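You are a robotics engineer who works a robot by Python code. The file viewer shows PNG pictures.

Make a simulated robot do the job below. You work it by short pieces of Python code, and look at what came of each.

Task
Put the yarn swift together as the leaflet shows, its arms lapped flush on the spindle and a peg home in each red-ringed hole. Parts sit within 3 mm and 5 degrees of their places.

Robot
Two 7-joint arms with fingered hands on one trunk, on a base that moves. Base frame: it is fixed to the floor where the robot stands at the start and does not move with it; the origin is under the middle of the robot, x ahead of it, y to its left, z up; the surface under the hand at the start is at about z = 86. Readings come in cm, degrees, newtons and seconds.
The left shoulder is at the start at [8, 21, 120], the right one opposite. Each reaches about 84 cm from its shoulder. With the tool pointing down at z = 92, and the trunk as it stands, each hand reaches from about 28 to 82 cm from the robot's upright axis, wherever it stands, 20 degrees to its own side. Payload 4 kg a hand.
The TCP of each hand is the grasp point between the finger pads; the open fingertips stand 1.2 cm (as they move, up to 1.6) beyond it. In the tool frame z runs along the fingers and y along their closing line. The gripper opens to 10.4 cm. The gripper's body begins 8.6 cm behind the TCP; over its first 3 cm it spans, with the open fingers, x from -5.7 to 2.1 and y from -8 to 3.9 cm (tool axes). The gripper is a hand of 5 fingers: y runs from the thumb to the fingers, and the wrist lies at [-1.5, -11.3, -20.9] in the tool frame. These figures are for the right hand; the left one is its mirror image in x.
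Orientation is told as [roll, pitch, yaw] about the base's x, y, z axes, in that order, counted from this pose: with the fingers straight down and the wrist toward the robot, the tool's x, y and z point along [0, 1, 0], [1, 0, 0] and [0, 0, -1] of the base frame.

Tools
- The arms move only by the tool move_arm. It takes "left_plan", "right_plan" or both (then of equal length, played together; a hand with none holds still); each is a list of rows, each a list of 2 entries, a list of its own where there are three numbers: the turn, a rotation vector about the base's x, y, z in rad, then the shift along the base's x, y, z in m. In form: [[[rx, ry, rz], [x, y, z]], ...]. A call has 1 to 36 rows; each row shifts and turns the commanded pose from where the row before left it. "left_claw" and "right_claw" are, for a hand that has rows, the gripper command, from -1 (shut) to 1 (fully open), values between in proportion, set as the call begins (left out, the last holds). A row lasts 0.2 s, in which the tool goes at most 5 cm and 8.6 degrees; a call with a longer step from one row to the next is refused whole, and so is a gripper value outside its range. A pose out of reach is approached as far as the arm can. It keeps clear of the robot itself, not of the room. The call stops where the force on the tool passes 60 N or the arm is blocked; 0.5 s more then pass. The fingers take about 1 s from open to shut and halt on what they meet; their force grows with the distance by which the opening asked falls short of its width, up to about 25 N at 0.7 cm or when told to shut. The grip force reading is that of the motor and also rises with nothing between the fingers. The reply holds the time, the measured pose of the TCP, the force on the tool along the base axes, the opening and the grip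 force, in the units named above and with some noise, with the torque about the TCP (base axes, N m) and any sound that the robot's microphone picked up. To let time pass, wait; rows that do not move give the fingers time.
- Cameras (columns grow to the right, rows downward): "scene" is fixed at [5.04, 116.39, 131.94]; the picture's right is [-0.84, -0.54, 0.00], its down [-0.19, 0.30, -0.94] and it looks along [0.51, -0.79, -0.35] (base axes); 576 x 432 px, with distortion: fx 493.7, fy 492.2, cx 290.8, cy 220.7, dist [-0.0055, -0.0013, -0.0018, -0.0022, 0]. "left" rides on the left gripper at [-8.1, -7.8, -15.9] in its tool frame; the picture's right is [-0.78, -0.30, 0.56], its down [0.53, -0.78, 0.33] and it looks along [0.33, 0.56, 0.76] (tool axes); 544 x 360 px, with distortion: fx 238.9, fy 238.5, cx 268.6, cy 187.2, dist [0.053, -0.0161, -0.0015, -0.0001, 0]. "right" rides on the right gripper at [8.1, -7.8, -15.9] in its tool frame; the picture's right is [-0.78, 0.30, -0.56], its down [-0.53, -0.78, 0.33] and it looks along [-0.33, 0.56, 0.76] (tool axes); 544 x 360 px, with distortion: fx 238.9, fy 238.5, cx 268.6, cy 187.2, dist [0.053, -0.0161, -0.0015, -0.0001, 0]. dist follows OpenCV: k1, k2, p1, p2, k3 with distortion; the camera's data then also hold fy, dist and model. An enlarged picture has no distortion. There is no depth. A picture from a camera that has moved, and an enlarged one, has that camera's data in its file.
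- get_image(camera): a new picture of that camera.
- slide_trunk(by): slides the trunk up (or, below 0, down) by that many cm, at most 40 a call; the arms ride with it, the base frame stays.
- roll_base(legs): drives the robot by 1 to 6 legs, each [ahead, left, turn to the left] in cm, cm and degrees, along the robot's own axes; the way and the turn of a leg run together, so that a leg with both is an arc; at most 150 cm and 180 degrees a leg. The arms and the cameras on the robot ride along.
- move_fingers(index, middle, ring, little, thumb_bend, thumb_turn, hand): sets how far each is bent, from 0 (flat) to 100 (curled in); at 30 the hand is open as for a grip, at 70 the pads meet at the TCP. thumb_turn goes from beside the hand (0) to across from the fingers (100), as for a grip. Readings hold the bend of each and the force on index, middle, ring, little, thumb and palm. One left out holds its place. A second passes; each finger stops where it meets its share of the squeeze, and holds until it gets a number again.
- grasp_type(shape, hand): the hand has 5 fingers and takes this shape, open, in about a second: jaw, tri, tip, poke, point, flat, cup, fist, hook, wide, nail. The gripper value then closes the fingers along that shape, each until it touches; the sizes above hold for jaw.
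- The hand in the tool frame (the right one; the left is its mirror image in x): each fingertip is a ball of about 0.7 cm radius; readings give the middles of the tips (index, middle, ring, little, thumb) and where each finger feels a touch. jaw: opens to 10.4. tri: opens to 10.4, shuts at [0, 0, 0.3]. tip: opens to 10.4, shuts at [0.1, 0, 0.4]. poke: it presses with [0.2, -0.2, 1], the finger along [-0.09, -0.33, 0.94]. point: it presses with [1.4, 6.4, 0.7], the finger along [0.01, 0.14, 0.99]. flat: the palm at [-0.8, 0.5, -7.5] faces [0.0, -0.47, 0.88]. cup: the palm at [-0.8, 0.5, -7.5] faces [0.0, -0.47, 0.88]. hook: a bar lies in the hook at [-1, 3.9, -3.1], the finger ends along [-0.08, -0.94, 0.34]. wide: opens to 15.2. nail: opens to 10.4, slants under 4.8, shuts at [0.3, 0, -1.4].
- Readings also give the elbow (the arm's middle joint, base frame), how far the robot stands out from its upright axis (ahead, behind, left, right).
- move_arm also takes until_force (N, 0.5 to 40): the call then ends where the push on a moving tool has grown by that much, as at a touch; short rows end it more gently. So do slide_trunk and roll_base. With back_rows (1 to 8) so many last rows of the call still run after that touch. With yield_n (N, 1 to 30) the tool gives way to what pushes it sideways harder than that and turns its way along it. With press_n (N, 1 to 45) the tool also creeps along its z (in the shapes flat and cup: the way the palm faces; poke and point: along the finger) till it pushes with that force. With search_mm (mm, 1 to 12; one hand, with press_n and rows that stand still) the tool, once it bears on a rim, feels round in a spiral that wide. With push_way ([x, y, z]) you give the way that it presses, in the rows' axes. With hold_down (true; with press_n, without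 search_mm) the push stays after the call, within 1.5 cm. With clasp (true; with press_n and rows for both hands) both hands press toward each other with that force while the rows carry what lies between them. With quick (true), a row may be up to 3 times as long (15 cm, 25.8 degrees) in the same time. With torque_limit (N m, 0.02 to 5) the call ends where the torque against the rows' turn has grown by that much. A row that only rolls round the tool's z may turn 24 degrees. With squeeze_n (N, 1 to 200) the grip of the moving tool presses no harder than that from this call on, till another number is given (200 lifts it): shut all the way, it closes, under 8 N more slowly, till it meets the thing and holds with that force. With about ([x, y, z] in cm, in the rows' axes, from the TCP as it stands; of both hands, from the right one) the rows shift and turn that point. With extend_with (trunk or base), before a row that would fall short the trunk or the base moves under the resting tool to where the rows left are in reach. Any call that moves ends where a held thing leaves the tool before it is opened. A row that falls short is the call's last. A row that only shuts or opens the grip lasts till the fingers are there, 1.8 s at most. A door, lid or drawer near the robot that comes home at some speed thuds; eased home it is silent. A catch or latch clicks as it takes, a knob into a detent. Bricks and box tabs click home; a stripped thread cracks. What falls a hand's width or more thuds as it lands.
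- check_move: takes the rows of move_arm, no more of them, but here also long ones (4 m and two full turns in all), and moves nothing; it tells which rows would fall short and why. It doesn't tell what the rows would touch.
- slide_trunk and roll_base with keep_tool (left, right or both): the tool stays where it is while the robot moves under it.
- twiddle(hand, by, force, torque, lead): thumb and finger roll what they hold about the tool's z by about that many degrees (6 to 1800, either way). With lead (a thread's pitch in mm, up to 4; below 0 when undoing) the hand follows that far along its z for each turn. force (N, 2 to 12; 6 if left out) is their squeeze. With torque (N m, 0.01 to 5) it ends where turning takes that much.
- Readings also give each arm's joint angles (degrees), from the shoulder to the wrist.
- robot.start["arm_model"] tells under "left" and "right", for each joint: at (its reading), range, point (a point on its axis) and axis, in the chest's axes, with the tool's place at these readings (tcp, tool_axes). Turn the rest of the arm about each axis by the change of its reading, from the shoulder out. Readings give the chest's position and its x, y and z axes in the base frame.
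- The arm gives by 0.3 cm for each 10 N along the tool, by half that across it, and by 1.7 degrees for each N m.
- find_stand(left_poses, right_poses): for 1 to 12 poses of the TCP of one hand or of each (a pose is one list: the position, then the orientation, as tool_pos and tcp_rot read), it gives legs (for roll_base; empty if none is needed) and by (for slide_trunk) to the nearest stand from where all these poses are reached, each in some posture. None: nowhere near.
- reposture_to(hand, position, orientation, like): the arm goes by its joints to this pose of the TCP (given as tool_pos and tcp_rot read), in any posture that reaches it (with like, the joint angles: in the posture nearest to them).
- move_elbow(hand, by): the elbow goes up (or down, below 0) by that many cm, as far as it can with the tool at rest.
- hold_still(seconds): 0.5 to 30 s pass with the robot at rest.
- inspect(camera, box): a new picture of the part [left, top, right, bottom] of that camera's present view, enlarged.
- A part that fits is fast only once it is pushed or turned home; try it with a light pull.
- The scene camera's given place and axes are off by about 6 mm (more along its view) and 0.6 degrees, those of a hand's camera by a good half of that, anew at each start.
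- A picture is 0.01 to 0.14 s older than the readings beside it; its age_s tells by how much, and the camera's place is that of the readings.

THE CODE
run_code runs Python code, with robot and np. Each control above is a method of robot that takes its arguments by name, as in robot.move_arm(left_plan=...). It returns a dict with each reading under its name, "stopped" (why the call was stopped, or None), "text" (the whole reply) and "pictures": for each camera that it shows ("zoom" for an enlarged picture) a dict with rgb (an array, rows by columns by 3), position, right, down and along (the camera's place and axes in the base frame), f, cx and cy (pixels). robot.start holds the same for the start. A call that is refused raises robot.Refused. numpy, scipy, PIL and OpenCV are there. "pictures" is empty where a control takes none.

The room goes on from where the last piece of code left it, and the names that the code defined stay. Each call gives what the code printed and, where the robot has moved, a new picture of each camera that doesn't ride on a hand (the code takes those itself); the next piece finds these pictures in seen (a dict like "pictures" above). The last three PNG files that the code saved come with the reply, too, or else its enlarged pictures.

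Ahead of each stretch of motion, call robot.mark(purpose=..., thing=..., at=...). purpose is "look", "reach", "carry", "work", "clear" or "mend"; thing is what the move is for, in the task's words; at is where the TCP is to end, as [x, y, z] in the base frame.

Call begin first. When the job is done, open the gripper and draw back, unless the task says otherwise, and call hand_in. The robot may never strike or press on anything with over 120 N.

Request:
begin()

```text
The code runs in /workdir/runs/start0.
t: 0.0
left_tool_pos: [59.16, -2.61, 114.53]
left_tcp_rot: [0.1, 0.0, -0.1]
left_ft_force: [0.4, 1.2, 0.5]
left_torque: [-0.02, 0.0, -0.01]
left_finger_gap: 10.34
left_finger_force: 0.0
left_shape: jaw
left_bend: [30.0, 30.0, 30.0, 30.0, 30.0, 97.0]
left_finger forces: [0.0, 0.1, 0.0, 0.1, 0.1, 0.0]
left_fingertips: [[-0.67, 5.88, 0.23], [1.1, 5.92, 0.43], [2.82, 5.99, -0.07], [4.36, 5.71, -1.9], [0.03, -5.83, 0.16]]
left_joint angles: [-23.2, 76.0, -10.1, 67.1, -7.4, -109.5, 24.1]
left_elbow: [34.69, 10.18, 110.85]
right_tool_pos: [42.36, -40.67, 106.72]
right_tcp_rot: [0.0, 0.1, -0.1]
right_ft_force: [-0.2, 0.3, -0.3]
right_torque: [0.01, 0.0, 0.02]
right_finger_gap: 10.37
right_finger_force: 0.0
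right_shape: jaw
right_bend: [30.0, 30.0, 30.0, 30.0, 30.0, 97.0]
right_finger forces: [0.1, 0.1, 0.1, 0.1, 0.0, 0.0]
right_fingertips: [[0.58, 5.82, 0.32], [-1.16, 5.87, 0.38], [-2.81, 5.97, -0.03], [-4.24, 5.7, -1.91], [-0.06, -5.91, 0.23]]
right_joint angles: [62.0, 53.2, -23.2, 108.1, 48.3, -115.4, -4.3]
right_elbow: [18.05, -41.63, 100.71]
trunk travel left (down, up): [-57.5, 26.5]
robot x, y, heading: [-0.22, -0.19, 0.0]
stands out: [66.8, 27.0, 29.3, 49.0]
chest position: [0.37, -0.12, 119.98]
chest axes: [[1.0, 0.0, -0.0027], [0.0, 1.0, 0.0015], [0.0027, -0.0015, 1.0]]
at 0 s; pictures: scene
```

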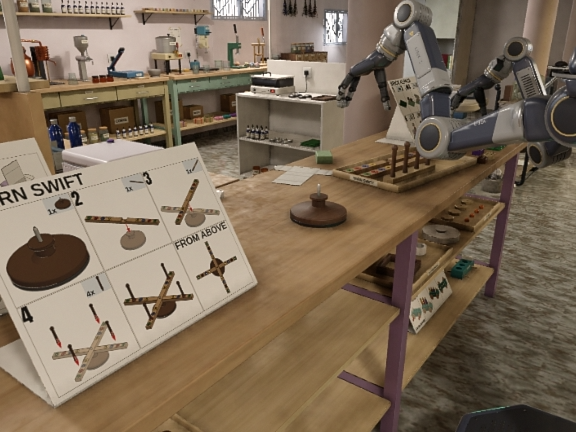

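```python
import numpy as np, cv2
from PIL import Image
def save(p,name):
    Image.fromarray(np.asarray(p['rgb']).astype(np.uint8)).save(name)
r=robot.inspect(camera='scene',box=[0,140,270,410]); save(r['pictures']['zoom'],'a.png')
print(r['text'])
print({k:v for k,v in r['pictures']['zoom'].items() if k!='rgb'}, r['pictures']['zoom']['rgb'].shape)
L0=robot.get_image(camera='left')['pictures']['left']; save(L0,'b.png')
R0=robot.get_image(camera='right')['pictures']['right']; save(R0,'c.png')
print({k:v for k,v in L0.items() if k!='rgb'})
print({k:v for k,v in R0.items() if k!='rgb'})
print(robot.start.keys())
```

```text
1.60 times; it has an f, cx and cy of its own
{'position': array([  5.04, 116.39, 131.94]), 'right': array([-0.8403, -0.5421,  0.    ]), 'down': array([-0.1919,  0.2975, -0.9352]), 'along': array([ 0.507 , -0.7859, -0.354 ]), 'f': 791.4, 'cx': 471.5, 'cy': 129.5, 'age_s': 0.106} (435, 576, 3)
{'position': array([ 51.4 , -10.72, 130.34]), 'right': array([-0.2966, -0.7755, -0.5572]), 'down': array([-0.7769,  0.5353, -0.3315]), 'along': array([ 0.5554,  0.3345, -0.7613]), 'f': 238.9, 'cx': 268.6, 'cy': 187.2, 'fy': 238.5, 'dist': array([ 0.053 , -0.0161, -0.0015, -0.0001,  0.    ]), 'model': 'radial', 'age_s': 0.133}
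{'position': array([ 34.66, -32.69, 122.53]), 'right': array([ 0.2968, -0.7767,  0.5556]), 'down': array([-0.7783, -0.5338, -0.3306]), 'along': array([ 0.5533, -0.3343, -0.7629]), 'f': 238.9, 'cx': 268.6, 'cy': 187.2, 'fy': 238.5, 'dist': array([ 0.053 , -0.0161, -0.0015, -0.0001,  0.    ]), 'model': 'radial', 'age_s': 0.104}
dict_keys(['stopped', 'text', 't', 'left_tool_pos', 'left_tcp_rot', 'left_ft_force', 'left_torque', 'left_finger_gap', 'left_finger_force', 'left_shape', 'left_bend', 'left_finger forces', 'left_fingertips', 'left_joint angles', 'left_elbow', 'right_tool_pos', 'right_tcp_rot', 'right_ft_force', 'right_torque', 'right_finger_gap', 'right_finger_force', 'right_shape', 'right_bend', 'right_finger forces', 'right_fingertips', 'right_joint angles', 'right_elbow', 'trunk travel left (down, up)', 'robot x, y, heading', 'stands out', 'chest position', 'chest axes', 'pictures', 'arm_model'])
at 0 s; pictures: a.png, b.png, c.png
```

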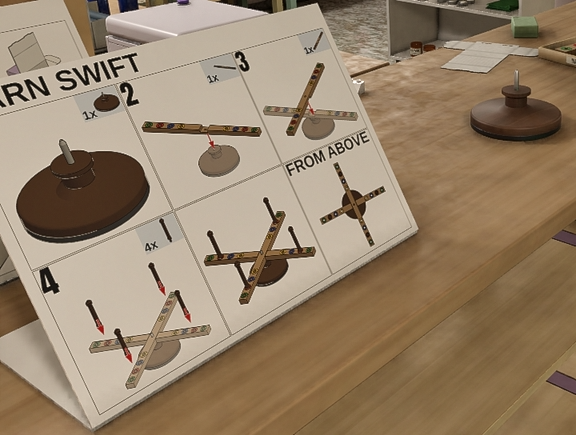

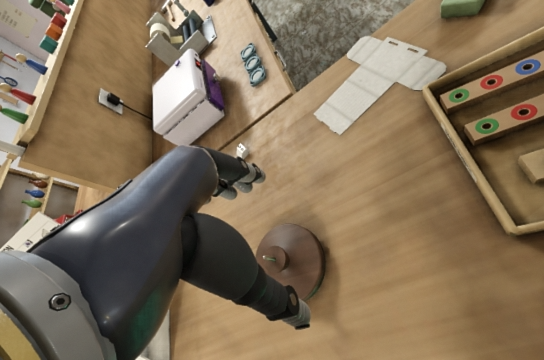

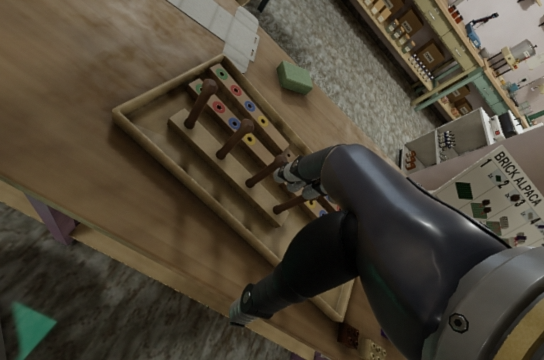

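```python
def zoom(cam,box,name):
    p=robot.inspect(camera=cam,box=box)['pictures']['zoom']; save(p,name); return p
zoom('scene',[70,165,170,265],'a.png')
zoom('scene',[140,150,250,300],'b.png')
zoom('scene',[10,255,210,400],'c.png')
```

```text
at 0 s; pictures: a.png, b.png, c.png
```

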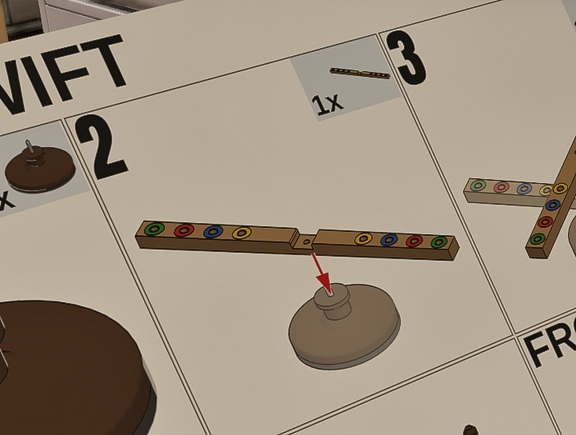

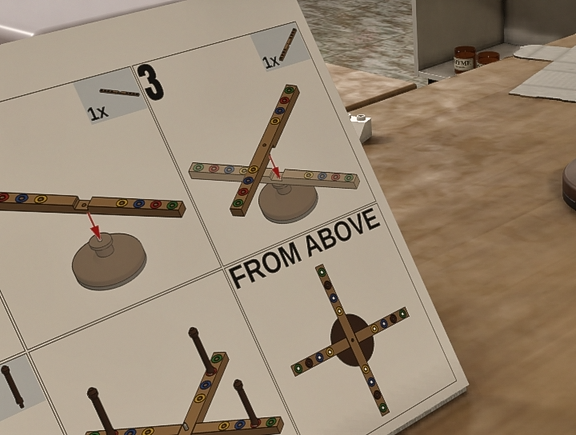

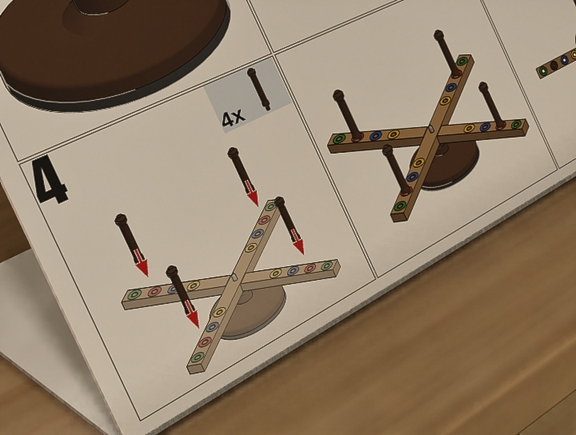

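```python
Zt=zoom('scene',[330,125,450,215],'a.png')
Zb=zoom('scene',[270,165,366,237],'b.png')
Zr=zoom('right',[150,40,350,240],'c.png')
```

```text
at 0 s; pictures: a.png, b.png, c.png
```

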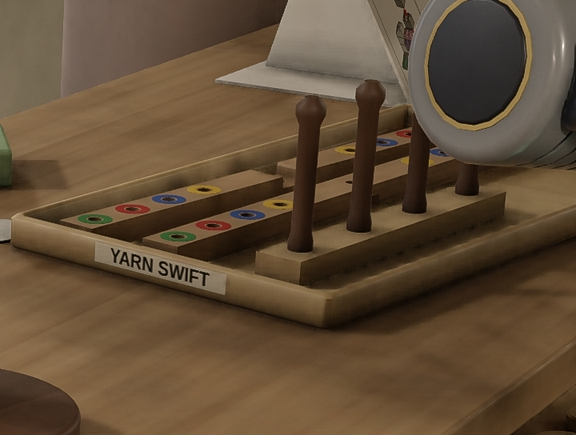

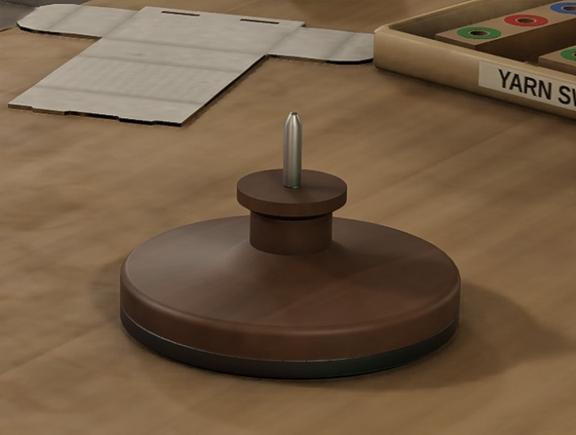

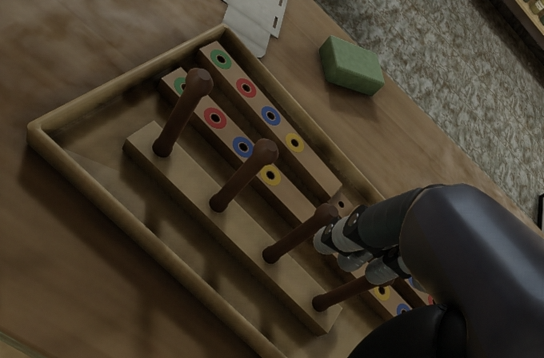

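```python
Zl1=zoom('left',[410,30,544,170],'a.png')
Zl2=zoom('left',[240,210,350,310],'b.png')
Zr2=zoom('right',[170,50,290,170],'c.png')
for z in (Zl1,Zl2,Zr2,Zt,Zb,Zr): print({k:v for k,v in z.items() if k!='rgb'}, z['rgb'].shape)
print(robot.start['arm_model'])
```

```text
{'position': array([ 51.4 , -10.72, 130.34]), 'right': array([-0.2966, -0.7755, -0.5572]), 'down': array([-0.7769,  0.5353, -0.3315]), 'along': array([ 0.5554,  0.3345, -0.7613]), 'f': 628.4, 'cx': -187.1, 'cy': 400.6, 'age_s': 0.133} (358, 544, 3)
{'position': array([ 51.4 , -10.72, 130.34]), 'right': array([-0.2966, -0.7755, -0.5572]), 'down': array([-0.7769,  0.5353, -0.3315]), 'along': array([ 0.5554,  0.3345, -0.7613]), 'f': 865.0, 'cx': 177.2, 'cy': -82.3, 'age_s': 0.133} (358, 544, 3)
{'position': array([ 34.66, -32.69, 122.53]), 'right': array([ 0.2968, -0.7767,  0.5556]), 'down': array([-0.7783, -0.5338, -0.3306]), 'along': array([ 0.5533, -0.3343, -0.7629]), 'f': 725.4, 'cx': 387.8, 'cy': 409.9, 'age_s': 0.104} (358, 544, 3)
{'position': array([  5.04, 116.39, 131.94]), 'right': array([-0.8403, -0.5421,  0.    ]), 'down': array([-0.1919,  0.2975, -0.9352]), 'along': array([ 0.507 , -0.7859, -0.354 ]), 'f': 2362.1, 'cx': -187.8, 'cy': 460.7, 'age_s': 0.106} (435, 576, 3)
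{'position': array([  5.04, 116.39, 131.94]), 'right': array([-0.8403, -0.5421,  0.    ]), 'down': array([-0.1919,  0.2975, -0.9352]), 'along': array([ 0.507 , -0.7859, -0.354 ]), 'f': 2961.1, 'cx': 124.4, 'cy': 335.9, 'age_s': 0.106} (435, 576, 3)
{'position': array([ 34.66, -32.69, 122.53]), 'right': array([ 0.2968, -0.7767,  0.5556]), 'down': array([-0.7783, -0.5338, -0.3306]), 'along': array([ 0.5533, -0.3343, -0.7629]), 'f': 433.9, 'cx': 304.8, 'cy': 262.4, 'age_s': 0.104} (358, 544, 3)
{'left': {'at': [-23.17, 76.02, -10.12, 67.06, -7.37, -109.5, 24.06], 'range': [[-107.0, 107.0], [-66.0, 124.0], [-147.0, 147.0], [2.0, 147.0], [-164.0, 164.0], [-115.0, 115.0], [-172.0, 172.0]], 'point': [[7.66, 21.19, 7.0], [7.67, 21.18, 0.0], [15.71, 17.74, -2.15], [34.16, 10.22, -9.07], [37.27, 7.05, -0.33], [47.13, -0.75, 15.74], [51.37, -0.76, 10.16]], 'axis': [[-0.0027, 0.0015, 1.0], [-0.3935, -0.9193, 0.0003], [-0.8927, 0.3822, 0.2386], [-0.426, -0.8885, -0.1704], [-0.4832, 0.3827, -0.7875], [-0.3244, -0.9137, -0.245], [-0.6053, 0.0015, 0.796]], 'slides': [False, False, False, False, False, False, False], 'tcp': [58.57, -2.29, -5.13], 'tool_axes': [[-0.0001, 1.0, -0.002], [1.0, 0.0001, 0.0044], [0.0044, -0.002, -1.0]]}, 'right': {'at': [62.04, 53.2, -23.23, 108.07, 48.27, -115.43, -4.31], 'range': [[-107.0, 107.0], [-66.0, 124.0], [-147.0, 147.0], [2.0, 147.0], [-164.0, 164.0], [-115.0, 115.0], [-172.0, 172.0]], 'point': [[7.66, -20.81, 7.06], [7.67, -20.82, 0.06], [11.07, -27.19, -5.31], [17.78, -41.47, -19.32], [21.08, -40.56, -10.13], [30.42, -41.91, 7.95], [34.65, -41.92, 2.38]], 'axis': [[0.0027, -0.0015, -1.0], [-0.8833, -0.4688, -0.0017], [0.377, -0.7082, -0.5969], [-0.7018, -0.639, 0.3149], [0.4577, -0.0658, 0.8867], [-0.0598, -0.9973, -0.0431], [0.6046, -0.0018, -0.7965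]], 'slides': [False, False, False, False, False, False, False], 'tcp': [41.84, -40.45, -12.93], 'tool_axes': [[-0.0001, 1.0, -0.0023], [1.0, 0.0001, 0.0035], [0.0035, -0.0023, -1.0]]}}
at 0 s; pictures: a.png, b.png, c.png
```

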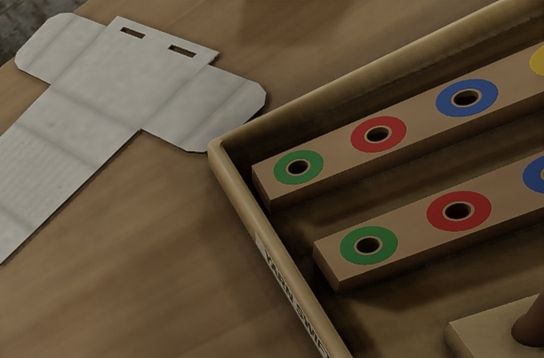

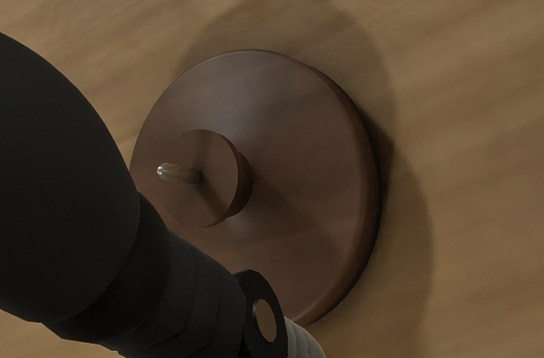

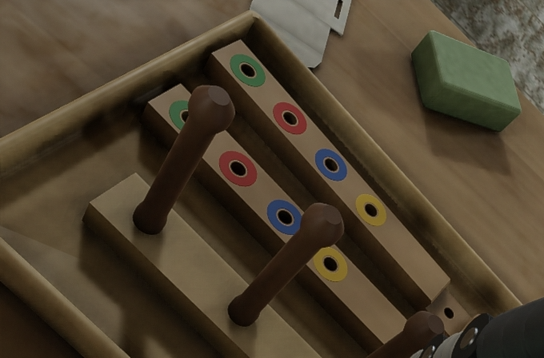

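```python
def ray(p,uv):
    u,v=uv
    if 'dist' in p and p.get('dist') is not None:
        K=np.array([[p['f'],0,p['cx']],[0,p.get('fy',p['f']),p['cy']],[0,0,1]])
        x,y=cv2.undistortPoints(np.array([[[u,v]]],float),K,np.array(p['dist'],float))[0,0]
    else:
        x=(u-p['cx'])/p['f']; y=(v-p['cy'])/p['f']
    d=x*np.array(p['right'])+y*np.array(p['down'])+np.array(p['along'])
    return np.array(p['position'],float), d/np.linalg.norm(d)
def tri(*obs):
    A=np.zeros((3,3));b=np.zeros(3);rs=[]
    for p,uv in obs:
        o,d=ray(p,uv);M=np.eye(3)-np.outer(d,d);A+=M;b+=M@o;rs.append((o,M))
    X=np.linalg.solve(A,b)
    return X.round(2),[round(float(np.linalg.norm(M@(X-o))),2) for o,M in rs]
def onz(p,uv,z):
    o,d=ray(p,uv);return (o+d*(z-o[2])/d[2]).round(2)
def proj(p,X):
    d=np.array(X,float)-p['position']
    c=np.array([d@p['right'],d@p['down'],d@p['along']])
    if p.get('dist') is not None:
        K=np.array([[p['f'],0,p['cx']],[0,p.get('fy',p['f']),p['cy']],[0,0,1]])
        return cv2.projectPoints(c[None],np.zeros(3),np.zeros(3),K,np.array(p['dist'],float))[0][0,0]
    return np.array([p['f']*c[0]/c[2]+p['cx'],p['f']*c[1]/c[2]+p['cy']])
print('far green',tri((Zl1,(298,167)),(Zr2,(247,70)),(Zt,(95,218))), tri((Zl1,(298,167)),(Zr2,(247,70))))
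print('far red',tri((Zl1,(378,134)),(Zr2,(290,118)),(Zt,(133,208))), tri((Zl1,(378,134)),(Zr2,(290,118))))
print('far blue',tri((Zl1,(466,98)),(Zr2,(331,165)),(Zt,(169,199))), tri((Zl1,(466,98)),(Zr2,(331,165))))
print('far yel',tri((Zr2,(371,210)),(Zt,(204,189))))
print('near green',tri((Zl1,(369,245)),(Zt,(178,236))))
print('near red',tri((Zl1,(458,211)),(Zr2,(238,168)),(Zt,(213,225))), tri((Zl1,(458,211)),(Zr2,(238,168))))
print('near blue',tri((Zr2,(285,217)),(Zt,(247,214))))
print('near yel',tri((Zr2,(330,264)),(Zt,(280,204))))
print('spindle tip',tri((Zl2,(160,171)),(Zb,(294,113))))
print('spindle foot',tri((Zl2,(197,177)),(Zb,(292,186))))
print('peg1 head',tri((Zr2,(212,106)),(Zt,(311,110))))
print('peg2 head',tri((Zr2,(322,223)),(Zt,(370,94))))
print('peg1 foot',tri((Zr2,(149,220)),(Zt,(300,247))))
print('peg2 foot',tri((Zr2,(243,311)),(Zt,(359,228))))
print('paper corner',tri((Zl1,(220,51)),(Zb,(304,22))))
```

```text
far green (array([ 75.33, -29.17,  88.97]), [0.47, 0.44, 0.38]) (array([ 76.06, -29.34,  87.86]), [0.22, 0.22])
far red (array([ 74.27, -33.01,  89.  ]), [0.49, 0.43, 0.37]) (array([ 74.99, -33.27,  87.89]), [0.24, 0.24])
far blue (array([ 73.24, -36.84,  88.97]), [0.49, 0.42, 0.37]) (array([ 73.93, -37.18,  87.87]), [0.23, 0.23])
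far yel (array([ 72.22, -40.97,  89.12]), [0.29, 0.29])
near green (array([ 68.36, -27.61,  89.44]), [0.03, 0.03])
near red (array([ 67.75, -32.15,  88.95]), [0.46, 0.39, 0.32]) (array([ 68.26, -32.35,  87.95]), [0.24, 0.24])
near blue (array([ 66.88, -36.33,  89.08]), [0.25, 0.25])
near yel (array([ 65.97, -40.15,  89.1 ]), [0.25, 0.25])
spindle tip (array([65.03,  9.9 , 95.93]), [0.07, 0.07])
spindle foot (array([65.07,  9.9 , 92.66]), [0.05, 0.05])
peg1 head (array([ 60.5 , -30.2 ,  98.44]), [0.15, 0.15])
peg2 head (array([ 58.92, -36.86,  98.49]), [0.18, 0.18])
peg1 foot (array([ 60.53, -30.28,  89.11]), [0.18, 0.18])
peg2 foot (array([ 58.96, -36.97,  89.18]), [0.12, 0.12])
paper corner (array([ 88.05, -32.05,  87.38]), [0.16, 0.16])
at 0 s; pictures: none, as the robot has not moved
```

```python
Zh=zoom('scene',[320,0,470,130],'a.png')
Zh2=zoom('scene',[420,40,576,190],'b.png')
Zr3=zoom('right',[250,150,400,340],'c.png')
for n,uv in dict(centre=(449,313),).items(): print(n,onz(Zr2,uv,87.5),onz(Zr2,uv,88))
for n,uv in dict(g=(247,70),r=(290,118),b=(331,165),y=(371,210),c1=(240,40),c2=(211,54),n1=(450,280),n2=(432,303), nr=(238,168),nb=(285,217),ny=(330,264),nc1=(180,84),nc2=(147,102)).items(): print(n,onz(Zr2,uv,88.3))
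for uv in [(0,180),(140,265),(330,350)]: print('edge',onz(R0,uv,86))
for uv in [(111,110),(222,55),(340,320)]: print('tray',onz(R0,uv,88.3))
S0=robot.start['pictures']['scene']
for uv in [(160,428),(418,228),(525,143)]: print('edge',onz(S0,uv,86))
for uv in [(55,405),(257,284)]: print('leaflet',onz(S0,uv,86))
```

```text
centre [ 70.23 -49.82  87.5 ] [ 69.73 -49.57  88.  ]
g [ 75.8  -29.51  88.3 ]
r [ 74.8  -33.41  88.3 ]
b [ 73.72 -37.29  88.3 ]
y [ 72.7  -41.15  88.3 ]
c1 [ 77.7  -28.04  88.3 ]
c2 [ 74.78 -27.25  88.3 ]
n1 [ 72.13 -48.62  88.3 ]
n2 [ 69.18 -47.93  88.3 ]
nr [ 68.18 -32.51  88.3 ]
nb [ 67.28 -36.43  88.3 ]
ny [ 66.37 -40.32  88.3 ]
nc1 [ 70.86 -27.03  88.3 ]
nc2 [ 67.96 -26.32  88.3 ]
edge [ 41.51 -18.67  86.  ]
edge [ 39.25 -35.67  86.  ]
edge [ 39.29 -71.08  86.  ]
tray [ 55.12 -21.43  88.3 ]
tray [ 80.34 -27.47  88.3 ]
tray [ 44.03 -70.19  88.3 ]
edge [44.82 84.7  86.  ]
edge [40.89  1.37 86.  ]
edge [  35.54 -126.53   86.  ]
leaflet [59.5  89.34 86.  ]
leaflet [57.32 47.58 86.  ]
at 0 s; pictures: a.png, b.png, c.png
```

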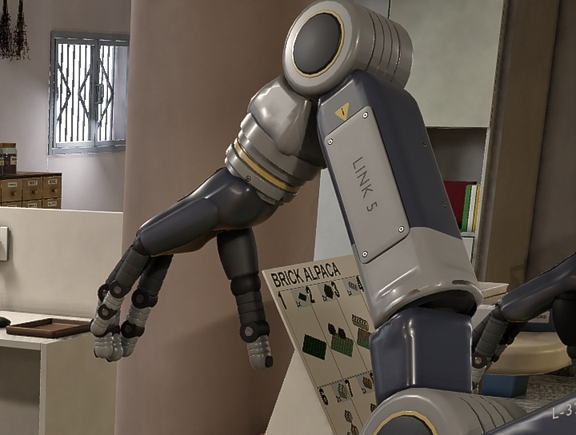

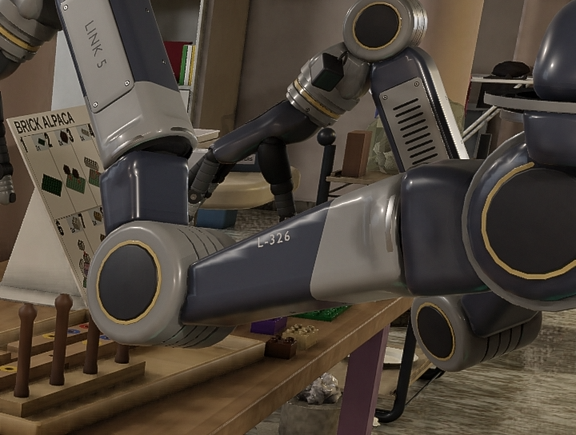

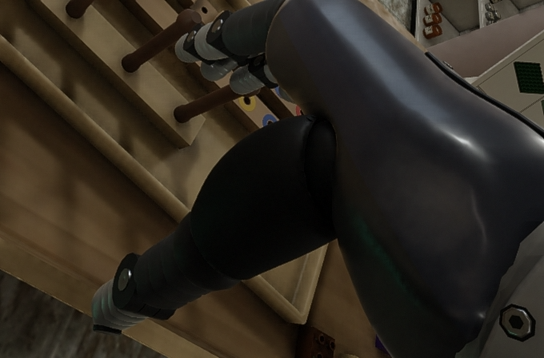

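```python
Zbase=zoom('scene',[380,230,576,432],'a.png')
Zu=zoom('scene',[400,140,576,340],'b.png')
for z in (15,20,25,30,35): print(z,onz(S0,(460,425),z),onz(S0,(470,411),z),onz(S0,(520,404),z))
poses=[[69.3,-53.7,87.5,0,0,-15],[63.2,-54,87.5,0,0,-13],[64,6,94,0,0,-15],[69,8.9,94,0,0,75],[81.4,5.5,103,0,0,20],[69.4,26.3,103,0,0,45],[48.6,14.3,103,0,0,45],[60.6,-6.5,103,0,0,20],[60.5,-30.2,97,0,0,0],[55.7,-50.3,97,0,0,0]]
r=robot.find_stand(right_poses=poses); print(r['text'])
for p in poses:
    print(p,robot.find_stand(right_poses=[p])['text'])
```

```text
15 [ 26.55 -16.91  15.  ] [ 25.47 -25.06  15.  ] [ 12.02 -37.54  15.  ]
20 [ 25.63 -11.21  20.  ] [ 24.6  -19.02  20.  ] [ 11.72 -30.96  20.  ]
25 [24.71 -5.51 25.  ] [ 23.72 -12.97  25.  ] [ 11.42 -24.38  25.  ]
30 [23.79  0.19 30.  ] [22.85 -6.92 30.  ] [ 11.12 -17.8   30.  ]
35 [22.87  5.89 35.  ] [21.97 -0.87 35.  ] [ 10.82 -11.22  35.  ]
legs: [[15.0, 0.0, 0.0], [0.0, 0.0, 30.0]]
by: 0.0
[69.3, -53.7, 87.5, 0, 0, -15] legs: [[15.0, -7.5, 0.0]]
by: 0.0
[63.2, -54, 87.5, 0, 0, -13] legs: [[7.5, -7.5, 0.0]]
by: 0.0
[64, 6, 94, 0, 0, -15] legs: [[7.5, 0.0, 0.0]]
by: 0.0
[69, 8.9, 94, 0, 0, 75] legs: [[15.0, 7.5, 0.0]]
by: 0.0
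[81.4, 5.5, 103, 0, 0, 20] legs: [[15.0, 0.0, 0.0], [0.0, 0.0, 15.0]]
by: 0.0
[69.4, 26.3, 103, 0, 0, 45] legs: [[15.0, 15.0, 0.0]]
by: 10.0
[48.6, 14.3, 103, 0, 0, 45] legs: []
by: 20.0
[60.6, -6.5, 103, 0, 0, 20] legs: []
by: 0.0
[60.5, -30.2, 97, 0, 0, 0] legs: []
by: 0.0
[55.7, -50.3, 97, 0, 0, 0] legs: []
by: 0.0
at 0 s; pictures: scene, a.png, b.png
```

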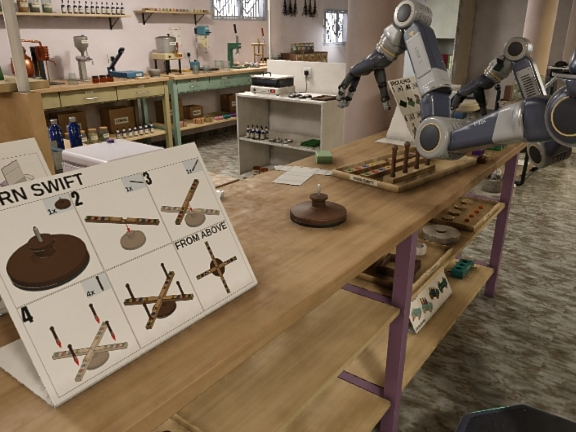

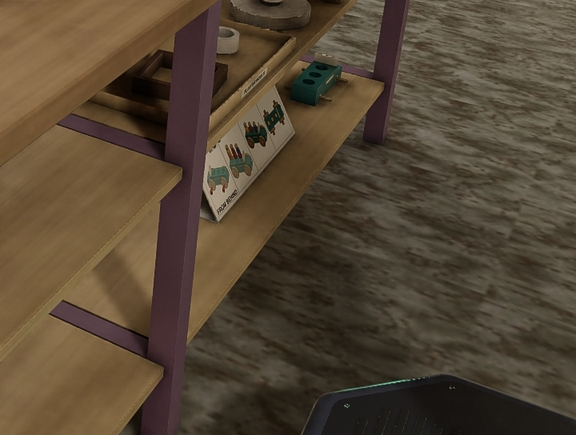

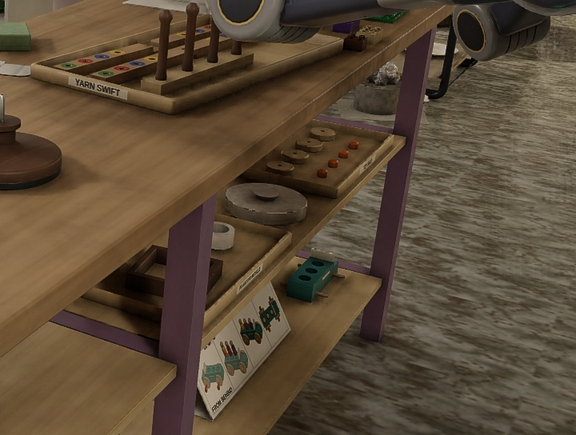

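```python
from scipy.spatial.transform import Rotation as Rot
from scipy.optimize import least_squares
AM=robot.start['arm_model']
RD=np.array([[0,1,0],[1,0,0],[0,0,-1]],float).T
def Rtool(rpy): return Rot.from_euler('xyz',rpy,degrees=True).as_matrix()@RD
def fk(hand,q):
    m=AM[hand];R=np.eye(3);t=np.zeros(3);pts=[]
    for i in range(7):
        p=np.array(m['point'][i]);a=np.array(m['axis'][i]);a=a/np.linalg.norm(a)
        pts.append(R@p+t)
        Ri=Rot.from_rotvec(a*np.radians(q[i]-m['at'][i])).as_matrix()
        t=R@(p-Ri@p)+t;R=R@Ri
    return R@np.array(m['tcp'])+t,R@np.array(m['tool_axes']).T,np.array(pts)
def ik(hand,pose,chest,head=0,q0=None,marg=4):
    m=AM[hand];rg=np.array(m['range']);Rh=Rot.from_euler('z',head,degrees=True).as_matrix()
    P=Rh.T@(np.array(pose[:3],float)-chest);Rt=Rh.T@Rtool(pose[3:])
    q0=np.array(m['at'] if q0 is None else q0,float);q0=np.clip(q0,rg[:,0]+marg+.1,rg[:,1]-marg-.1)
    def f(q):
        p,R,_=fk(hand,q)
        return np.r_[p-P,20*Rot.from_matrix(R@Rt.T).as_rotvec(),0.001*(q-q0)]
    s=least_squares(f,q0,bounds=(rg[:,0]+marg,rg[:,1]-marg))
    return s.x,np.linalg.norm(s.fun[:6]),fk(hand,s.x)[2]@Rh.T+chest
m=AM['right'];P=np.array(m['point']);print(np.linalg.norm(P[3]-P[1]),np.linalg.norm(P[5]-P[3]))
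for ch in ([11.5,0,120],[11.5,0,128],[11.5,5,125],[11.5,-5,125]):
    print(ch)
    for p in poses:
        q,e,pts=ik('right',p,np.array(ch,float))
        print(p,round(e,2),q.round(0),pts[3].round(0))
```

```text
30.070234452029133 30.060207916779284
[11.5, 0, 120]
[69.3, -53.7, 87.5, 0, 0, -15] 0.0 [ 53.  52. -31.  56.  33. -66. -14.] [ 32. -40. 100.]
[63.2, -54, 87.5, 0, 0, -13] 0.0 [ 61.  44. -30.  69.  33. -73. -19.] [ 28. -39.  97.]
[64, 6, 94, 0, 0, -15] 0.0 [ -11.   55.  -50.   78.    5. -103.   69.] [ 43. -18. 102.]
[69, 8.9, 94, 0, 0, 75] 0.0 [ -5.  62. -36.  53.  57. -78. -39.] [ 45. -20. 105.]
[81.4, 5.5, 103, 0, 0, 20] 0.0 [-12.  81. -39.  34.  32. -71.  13.] [ 48. -16. 114.]
[69.4, 26.3, 103, 0, 0, 45] 0.0 [-34.  84. -38.  25.  37. -67.   4.] [ 45.  -5. 115.]
[48.6, 14.3, 103, 0, 0, 45] 0.0 [ -13.   59.  -49.  102.   33. -102.   34.] [ 44. -17. 103.]
[60.6, -6.5, 103, 0, 0, 20] 0.0 [  18.   54.  -43.  106.   32. -105.   25.] [ 41. -29. 101.]
[60.5, -30.2, 97, 0, 0, 0] 0.0 [ 50.  38. -39. 108.  29. -98.   4.] [ 29. -35.  96.]
[55.7, -50.3, 97, 0, 0, 0] 0.0 [ 69.  45. -26.  89.  44. -97. -26.] [ 26. -40.  98.]
[11.5, 0, 128]
[69.3, -53.7, 87.5, 0, 0, -15] 0.0 [ 52.  48. -31.  46.  33. -54. -18.] [ 32. -38. 107.]
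[63.2, -54, 87.5, 0, 0, -13] 0.0 [ 61.  39. -30.  61.  33. -61. -25.] [ 27. -37. 104.]
[64, 6, 94, 0, 0, -15] 0.0 [-11.  47. -53.  73.   1. -93.  72.] [ 40. -19. 107.]
[69, 8.9, 94, 0, 0, 75] 0.0 [ -6.  56. -37.  47.  56. -69. -46.] [ 43. -19. 110.]
[81.4, 5.5, 103, 0, 0, 20] 0.0 [-11.  73. -40.  33.  30. -63.  14.] [ 47. -17. 118.]
[69.4, 26.3, 103, 0, 0, 45] 0.0 [-34.  76. -39.  25.  35. -59.   5.] [ 44.  -6. 119.]
[48.6, 14.3, 103, 0, 0, 45] 0.0 [ -9.  46. -55. 102.  23. -92.  31.] [ 40. -19. 106.]
[60.6, -6.5, 103, 0, 0, 20] 0.0 [ 22.  40. -50. 106.  23. -94.  21.] [ 36. -29. 104.]
[60.5, -30.2, 97, 0, 0, 0] 0.0 [ 53.  25. -41. 105.  22. -86.  -4.] [ 25. -31. 100.]
[55.7, -50.3, 97, 0, 0, 0] 0.0 [ 70.  35. -28.  86.  40. -87. -34.] [ 24. -36. 103.]
[11.5, 5, 125]
[69.3, -53.7, 87.5, 0, 0, -15] 0.0 [ 52.  56. -29.  37.  38. -55. -26.] [ 33. -35. 107.]
[63.2, -54, 87.5, 0, 0, -13] 0.0 [ 61.  47. -28.  52.  38. -63. -30.] [ 28. -35. 104.]
[64, 6, 94, 0, 0, -15] 0.0 [ -2.  45. -52.  84.   1. -97.  65.] [ 40. -17. 103.]
[69, 8.9, 94, 0, 0, 75] 0.0 [  1.  55. -38.  56.  57. -76. -46.] [ 43. -18. 107.]
[81.4, 5.5, 103, 0, 0, 20] 0.0 [ -4.  72. -39.  42.  32. -69.  10.] [ 47. -15. 114.]
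[69.4, 26.3, 103, 0, 0, 45] 0.0 [-24.  72. -41.  43.  36. -69.   6.] [ 45.  -6. 115.]
[48.6, 14.3, 103, 0, 0, 45] 0.0 [ -1.  47. -54. 111.  29. -98.  28.] [ 40. -17. 104.]
[60.6, -6.5, 103, 0, 0, 20] 0.0 [ 29.  43. -46. 109.  30. -98.  15.] [ 36. -26. 102.]
[60.5, -30.2, 97, 0, 0, 0] 0.0 [ 57.  32. -37. 102.  29. -89.  -8.] [ 26. -29.  99.]
[55.7, -50.3, 97, 0, 0, 0] 0.0 [ 71.  45. -26.  77.  44. -88. -37.] [ 25. -35. 102.]
[11.5, -5, 125]
[69.3, -53.7, 87.5, 0, 0, -15] 0.0 [ 51.  43. -33.  61.  27. -62.  -8.] [ 31. -42. 102.]
[63.2, -54, 87.5, 0, 0, -13] 0.0 [ 60.  35. -32.  74.  28. -68. -16.] [ 26. -40.  99.]
[64, 6, 94, 0, 0, -15] 0.0 [-20.  54. -51.  66.   4. -95.  75.] [ 42. -19. 107.]
[69, 8.9, 94, 0, 0, 75] 0.0 [-14.  62. -35.  42.  55. -68. -42.] [ 44. -21. 109.]
[81.4, 5.5, 103, 0, 0, 20] 0.0 [-20.  81. -40.  21.  30. -61.  15.] [ 47. -17. 119.]
[69.4, 26.3, 103, 0, 0, 45] 0.93 [-43.  86. -37.   6.  35. -52.   2.] [ 42.  -6. 121.]
[48.6, 14.3, 103, 0, 0, 45] 0.0 [-19.  55. -52.  93.  26. -93.  35.] [ 42. -19. 107.]
[60.6, -6.5, 103, 0, 0, 20] 0.0 [ 12.  48. -49. 103.  24. -98.  29.] [ 40. -32. 104.]
[60.5, -30.2, 97, 0, 0, 0] 0.0 [ 47.  28. -45. 109.  19. -91.   8.] [ 27. -36.  98.]
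[55.7, -50.3, 97, 0, 0, 0] 0.0 [ 68.  33. -30.  97.  38. -92. -25.] [ 24. -40.  99.]
at 0 s; pictures: none, as the robot has not moved
```

```python
PICS=[]
def shot(cam,box=None,name=None,tag=''):
    r=robot.get_image(camera=cam) if box is None else robot.inspect(camera=cam,box=[int(b) for b in box])
    p=r['pictures'][cam if box is None else 'zoom']; p['cam']=cam;p['tag']=tag
    if name: save(p,name)
    PICS.append(p);return p
ST=dict(robot.start)
def rd(r,hand='right',pr=True):
    global ST
    ST={**ST,**r}
    if pr:
        print('t',r.get('t'),'stop',r.get('stopped'))
        for h in ([hand] if hand!='both' else ['left','right']):
            print(h,'pos',r[h+'_tool_pos'],'rot',r[h+'_tcp_rot'],'F',r[h+'_ft_force'],'T',r[h+'_torque'],'gap',r[h+'_finger_gap'],'grip',r[h+'_finger_force'],'ff',r[h+'_finger forces'],'q',r[h+'_joint angles'],'elb',r[h+'_elbow'])
    return r
# extra start views for calibration (robot stands)
Zl3=shot('left',[440,50,544,150]); Zr4=shot('right',[180,50,280,150])
robot.mark(purpose='reach',thing='lower arm of the yarn swift',at=[53.4,-38.7,113.7])
r=rd(robot.slide_trunk(by=7),'both')
r=rd(robot.roll_base(legs=[[11,2,0]]),'both')
print(r['text'])
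L1=shot('left',name='a.png');R1=shot('right',name='b.png')
```

```text
t 1.4 stop None
left pos [59.2, -2.68, 121.42] rot [0.1, 0.0, -0.1] F [-0.2, 0.2, -0.4] T [-0.04, 0.03, -0.01] gap 10.34 grip 0.1 ff [0.0, 0.0, 0.0, 0.1, 0.0, 0.0] q [-23.1, 75.9, -10.2, 67.1, -7.3, -109.4, 24.1] elb [34.29, 10.47, 117.57]
right pos [42.49, -40.83, 113.55] rot [0.1, 0.2, -0.1] F [0.4, -0.2, 0.0] T [0.02, 0.02, -0.01] gap 10.37 grip 0.1 ff [0.1, 0.0, 0.0, 0.1, 0.0, 0.0] q [62.0, 53.0, -23.3, 108.1, 48.1, -115.3, -4.4] elb [17.88, -41.58, 107.68]
t 3.3 stop None
left pos [69.93, -0.45, 121.59] rot [0.1, 0.0, 0.0] F [0.1, 0.4, -0.7] T [-0.03, -0.01, -0.03] gap 10.38 grip 0.1 ff [0.1, 0.0, 0.0, 0.1, 0.0, 0.0] q [-23.1, 76.0, -10.2, 67.1, -7.3, -109.6, 24.0] elb [45.01, 12.26, 117.99]
right pos [53.31, -38.76, 113.75] rot [0.1, 0.2, 0.0] F [-0.5, 1.0, -0.6] T [0.0, -0.04, 0.01] gap 10.37 grip 0.2 ff [0.0, 0.1, 0.0, 0.1, 0.0, 0.0] q [62.1, 53.2, -23.2, 108.1, 48.3, -115.5, -4.3] elb [28.93, -39.53, 107.77]
t: 3.3
left_tool_pos: [69.93, -0.45, 121.59]
left_tcp_rot: [0.1, 0.0, 0.0]
left_ft_force: [0.1, 0.4, -0.7]
left_torque: [-0.03, -0.01, -0.03]
left_finger_gap: 10.38
left_finger_force: 0.1
left_shape: jaw
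left_bend: [30.0, 30.0, 30.0, 30.0, 30.0, 97.0]
left_finger forces: [0.1, 0.0, 0.0, 0.1, 0.0, 0.0]
left_fingertips: [[-0.67, 5.88, 0.23], [1.1, 5.92, 0.43], [2.82, 5.99, -0.07], [4.36, 5.71, -1.9], [0.03, -5.83, 0.16]]
left_joint angles: [-23.1, 76.0, -10.2, 67.1, -7.3, -109.6, 24.0]
left_elbow: [45.01, 12.26, 117.99]
right_tool_pos: [53.31, -38.76, 113.75]
right_tcp_rot: [0.1, 0.2, 0.0]
right_ft_force: [-0.5, 1.0, -0.6]
right_torque: [0.0, -0.04, 0.01]
right_finger_gap: 10.37
right_finger_force: 0.2
right_shape: jaw
right_bend: [30.0, 30.0, 30.0, 30.0, 30.0, 97.0]
right_finger forces: [0.0, 0.1, 0.0, 0.1, 0.0, 0.0]
right_fingertips: [[0.58, 5.82, 0.32], [-1.16, 5.87, 0.38], [-2.81, 5.97, -0.03], [-4.24, 5.7, -1.91], [-0.06, -5.91, 0.23]]
right_joint angles: [62.1, 53.2, -23.2, 108.1, 48.3, -115.5, -4.3]
right_elbow: [28.93, -39.53, 107.77]
trunk travel left (down, up): [-64.5, 19.5]
robot x, y, heading: [11.1, 1.87, 0.0]
stands out: [66.8, 27.0, 29.3, 48.9]
chest position: [11.23, 1.79, 126.92]
chest axes: [[1.0, 0.0022, -0.003], [-0.0022, 1.0, 0.0014], [0.003, -0.0013, 1.0]]
at 3 s; pictures: scene, a.png, b.png
```

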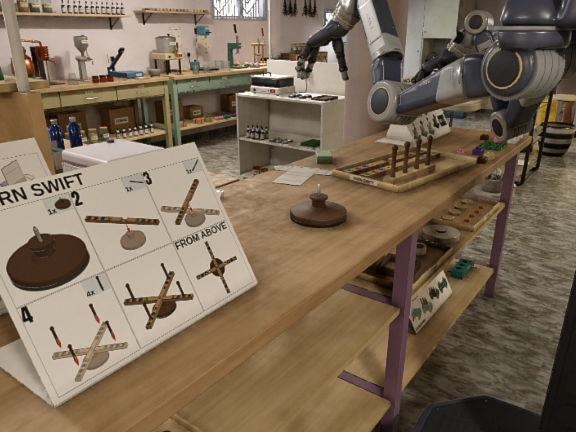

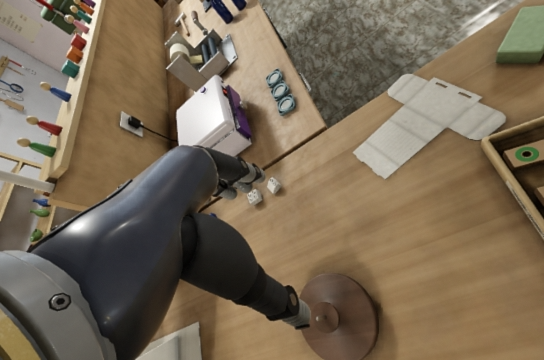

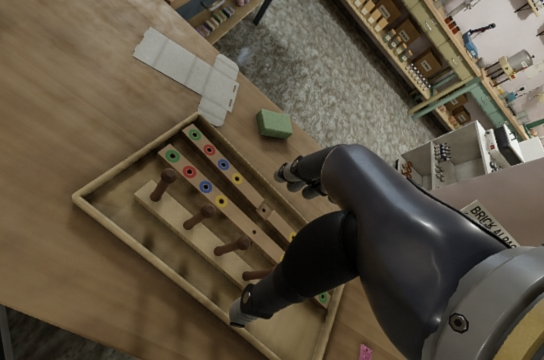

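```python
Zr5=shot('right',[150,115,290,250],'a.png')
Zs2=shot('scene',[335,125,445,200],'b.png')
Zr6=shot('right',[230,170,350,320],'c.png')
Zl4=shot('left',[290,265,390,360],'d.png')
Zl5=shot('left',[470,110,544,190],'e.png')
import os
im=np.hstack([Zl4['rgb'],Zl5['rgb']]);Image.fromarray(im).save('f.png')
save(Zr5,'a.png');save(Zs2,'b.png');save(Zr6,'c.png')
```

```text
at 3 s; pictures: a.png, b.png, c.png
```

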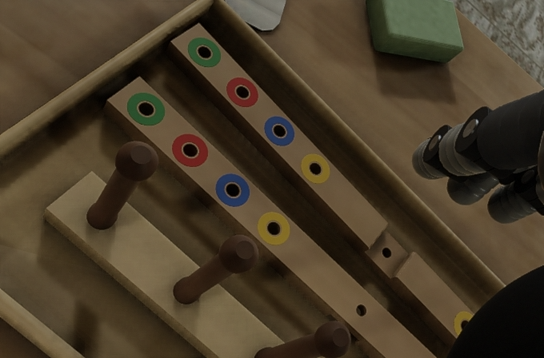

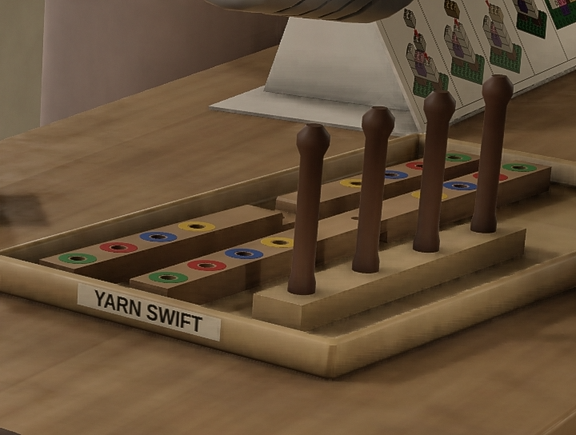

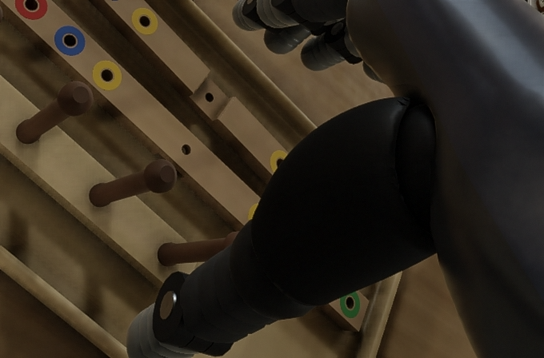

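```python
from scipy import ndimage as ndi
def ring(p,uv,col,rad=30,dbg=False):
    im=np.asarray(p['rgb']).astype(float);u,v=int(round(uv[0])),int(round(uv[1]))
    x0,y0=max(u-rad,0),max(v-rad,0);sub=im[y0:v+rad+1,x0:u+rad+1]
    S=4;sub=cv2.resize(sub,None,fx=S,fy=S,interpolation=cv2.INTER_CUBIC);sub=cv2.GaussianBlur(sub,(0,0),2)
    R,G,B=sub[...,0],sub[...,1],sub[...,2]
    sc={'g':G-R,'r':R-1.4*G,'b':B-R,'y':G-1.5*B}[col]
    hi=np.percentile(sc,98);bg=np.median(sc);m=sc>(hi+bg)/2
    m=ndi.binary_closing(m,iterations=3)
    lab,n=ndi.label(m);c=np.array([(v-y0+.5)*S,(u-x0+.5)*S]);best=None
    for i in range(1,n+1):
        k=lab==i
        if k.sum()<200: continue
        d=np.linalg.norm(np.array(ndi.center_of_mass(k))-c)
        if best is None or d<best[0]: best=(d,k)
    cs,_=cv2.findContours(best[1].astype(np.uint8),cv2.RETR_EXTERNAL,cv2.CHAIN_APPROX_NONE)
    cn=max(cs,key=len);(cx,cy),(a,b),ang=cv2.fitEllipse(cn)
    out=((cx+.5)/S-.5+x0,(cy+.5)/S-.5+y0)
    if dbg: print(col,uv,np.round(out,2),round(a/S,1),round(b/S,1))
    return out
for p,c in [(Zl1,'left'),(Zl2,'left'),(Zr2,'right'),(Zt,'scene'),(Zb,'scene'),(Zr,'right'),(L0,'left'),(R0,'right')]: p['cam']=c
OBS=[]
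def add(p,name,uv,col=None,rad=30,sig=0.7):
    if col: uv=ring(p,uv,col,rad,True)
    OBS.append((p,name,np.array(uv,float),sig))
for n,uv in dict(Fg=(298,167),Fr=(378,134),Fb=(466,98),Ng=(369,245),Nr=(458,211)).items(): add(Zl1,n,uv,n[1],45)
for n,uv in dict(Fg=(247,70),Fr=(290,118),Fb=(331,165),Fy=(371,210),Nr=(238,168),Ny=(330,264)).items(): add(Zr2,n,uv,n[1],30)
for n,uv in dict(Fg=(204,52),Fr=(242,92),Fb=(279,131),Fy=(315,168),Ng=(146,109),Nr=(190,150),Nb=(232,190),Ny=(274,228)).items(): add(Zr5,n,uv,n[1],27)
for n,uv in dict(Fg=(78,258),Fr=(118,247),Fb=(158,237),Fy=(196,227),Ng=(167,278),Nr=(206,265),Nb=(243,254),Ng2=(519,167),Nb2=(460,186),Fg2=(457,157)).items(): add(Zs2,n,uv,n[1],25,1.0)
Image.fromarray(np.hstack([Zl4['rgb'],Zl5['rgb']])).save('a.png')
```

```text
g (298, 167) [297.86 166.68] 31.9 50.2
r (378, 134) [377.85 133.84] 33.5 56.3
b (466, 98) [466.17  97.34] 35.0 62.9
g (369, 245) [368.03 244.82] 37.2 57.4
r (458, 211) [458.34 210.67] 39.0 64.6
g (247, 70) [247.31  69.85] 24.2 40.1
r (290, 118) [289.51 117.88] 23.9 38.2
b (331, 165) [330.56 164.3 ] 23.9 37.3
y (371, 210) [370.43 209.7 ] 23.3 35.6
r (238, 168) [237.56 168.24] 28.3 41.9
y (330, 264) [330.15 264.15] 27.9 37.3
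g (204, 52) [203.94  51.8 ] 25.8 34.2
r (242, 92) [241.94  91.82] 25.9 32.9
b (279, 131) [278.93 130.51] 25.6 31.7
y (315, 168) [314.85 168.39] 25.3 30.8
g (146, 109) [145.58 108.56] 30.7 38.2
r (190, 150) [189.6  149.92] 30.7 36.4
b (232, 190) [232.18 189.64] 30.4 34.6
y (274, 228) [273.19 228.23] 29.8 33.4
g (78, 258) [ 76.92 257.92] 9.9 38.1
r (118, 247) [118.24 247.07] 9.8 37.2
b (158, 237) [157.64 236.34] 9.4 37.0
y (196, 227) [196.56 226.15] 9.0 36.1
g (167, 278) [167.63 276.93] 10.4 39.1
r (206, 265) [206.34 264.99] 10.1 38.2
b (243, 254) [243.36 253.23] 9.7 38.0
g (519, 167) [518.66 166.99] 7.7 35.0
b (460, 186) [459.79 185.47] 7.9 35.1
g (457, 157) [456.24 157.17] 8.2 28.3
at 3 s; pictures: a.png
```

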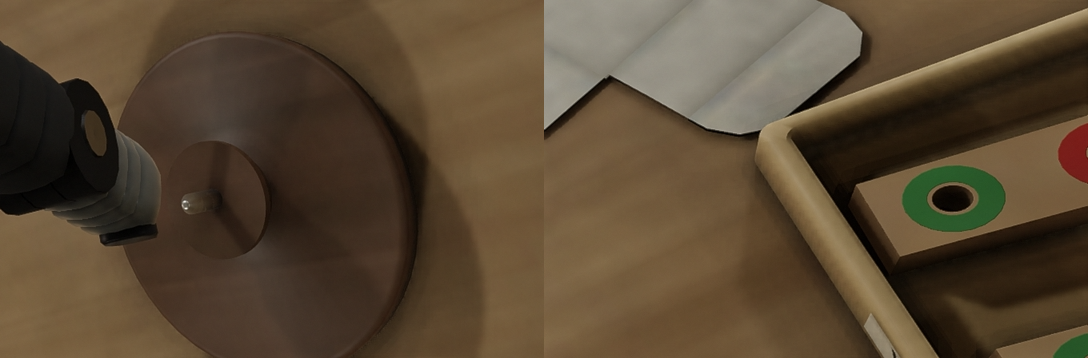

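```python
def crops(items,name,rad=24,S=6,cols=4,gain=1.6):
    tiles=[]
    for p,uv in items:
        im=np.asarray(p['rgb']);u,v=int(round(uv[0])),int(round(uv[1]))
        pad=cv2.copyMakeBorder(im,200,200,200,200,cv2.BORDER_CONSTANT)
        sub=pad[v+200-rad:v+200+rad+1,u+200-rad:u+200+rad+1]
        t=cv2.resize(np.clip(sub*gain,0,255).astype(np.uint8),None,fx=S,fy=S,interpolation=cv2.INTER_CUBIC)
        c=(int((uv[0]-u+rad+.5)*S),int((uv[1]-v+rad+.5)*S))
        cv2.drawMarker(t,c,(0,255,255),cv2.MARKER_CROSS,10,1)
        cv2.putText(t,'%.1f,%.1f'%tuple(uv),(2,12),0,0.45,(255,255,255),1)
        tiles.append(t)
    while len(tiles)%cols: tiles.append(np.zeros_like(tiles[0]))
    Image.fromarray(np.vstack([np.hstack(tiles[i:i+cols]) for i in range(0,len(tiles),cols)])).save(name)
crops([(Zs2,(313,124)),(Zs2,(379,107)),(Zs2,(441,92)),(Zs2,(501,75)),(Zr5,(139,158)),(Zr5,(241,251)),(Zr5,(335,337)),(Zr6,(164,174)),(Zr2,(215,101)),(Zr2,(326,219)),(Zr5,(387,252)),(Zr5,(361,310))],'a.png')
crops([(Zb,(294,113)),(Zb,(292,186)),(Zl2,(160,171)),(Zl2,(197,177)),(Zl4,(186,205)),(Zl4,(211,200)),(Zr2,(449,313)),(Zr6,(350,304))],'b.png')
```

```text
at 3 s; pictures: a.png, b.png
```

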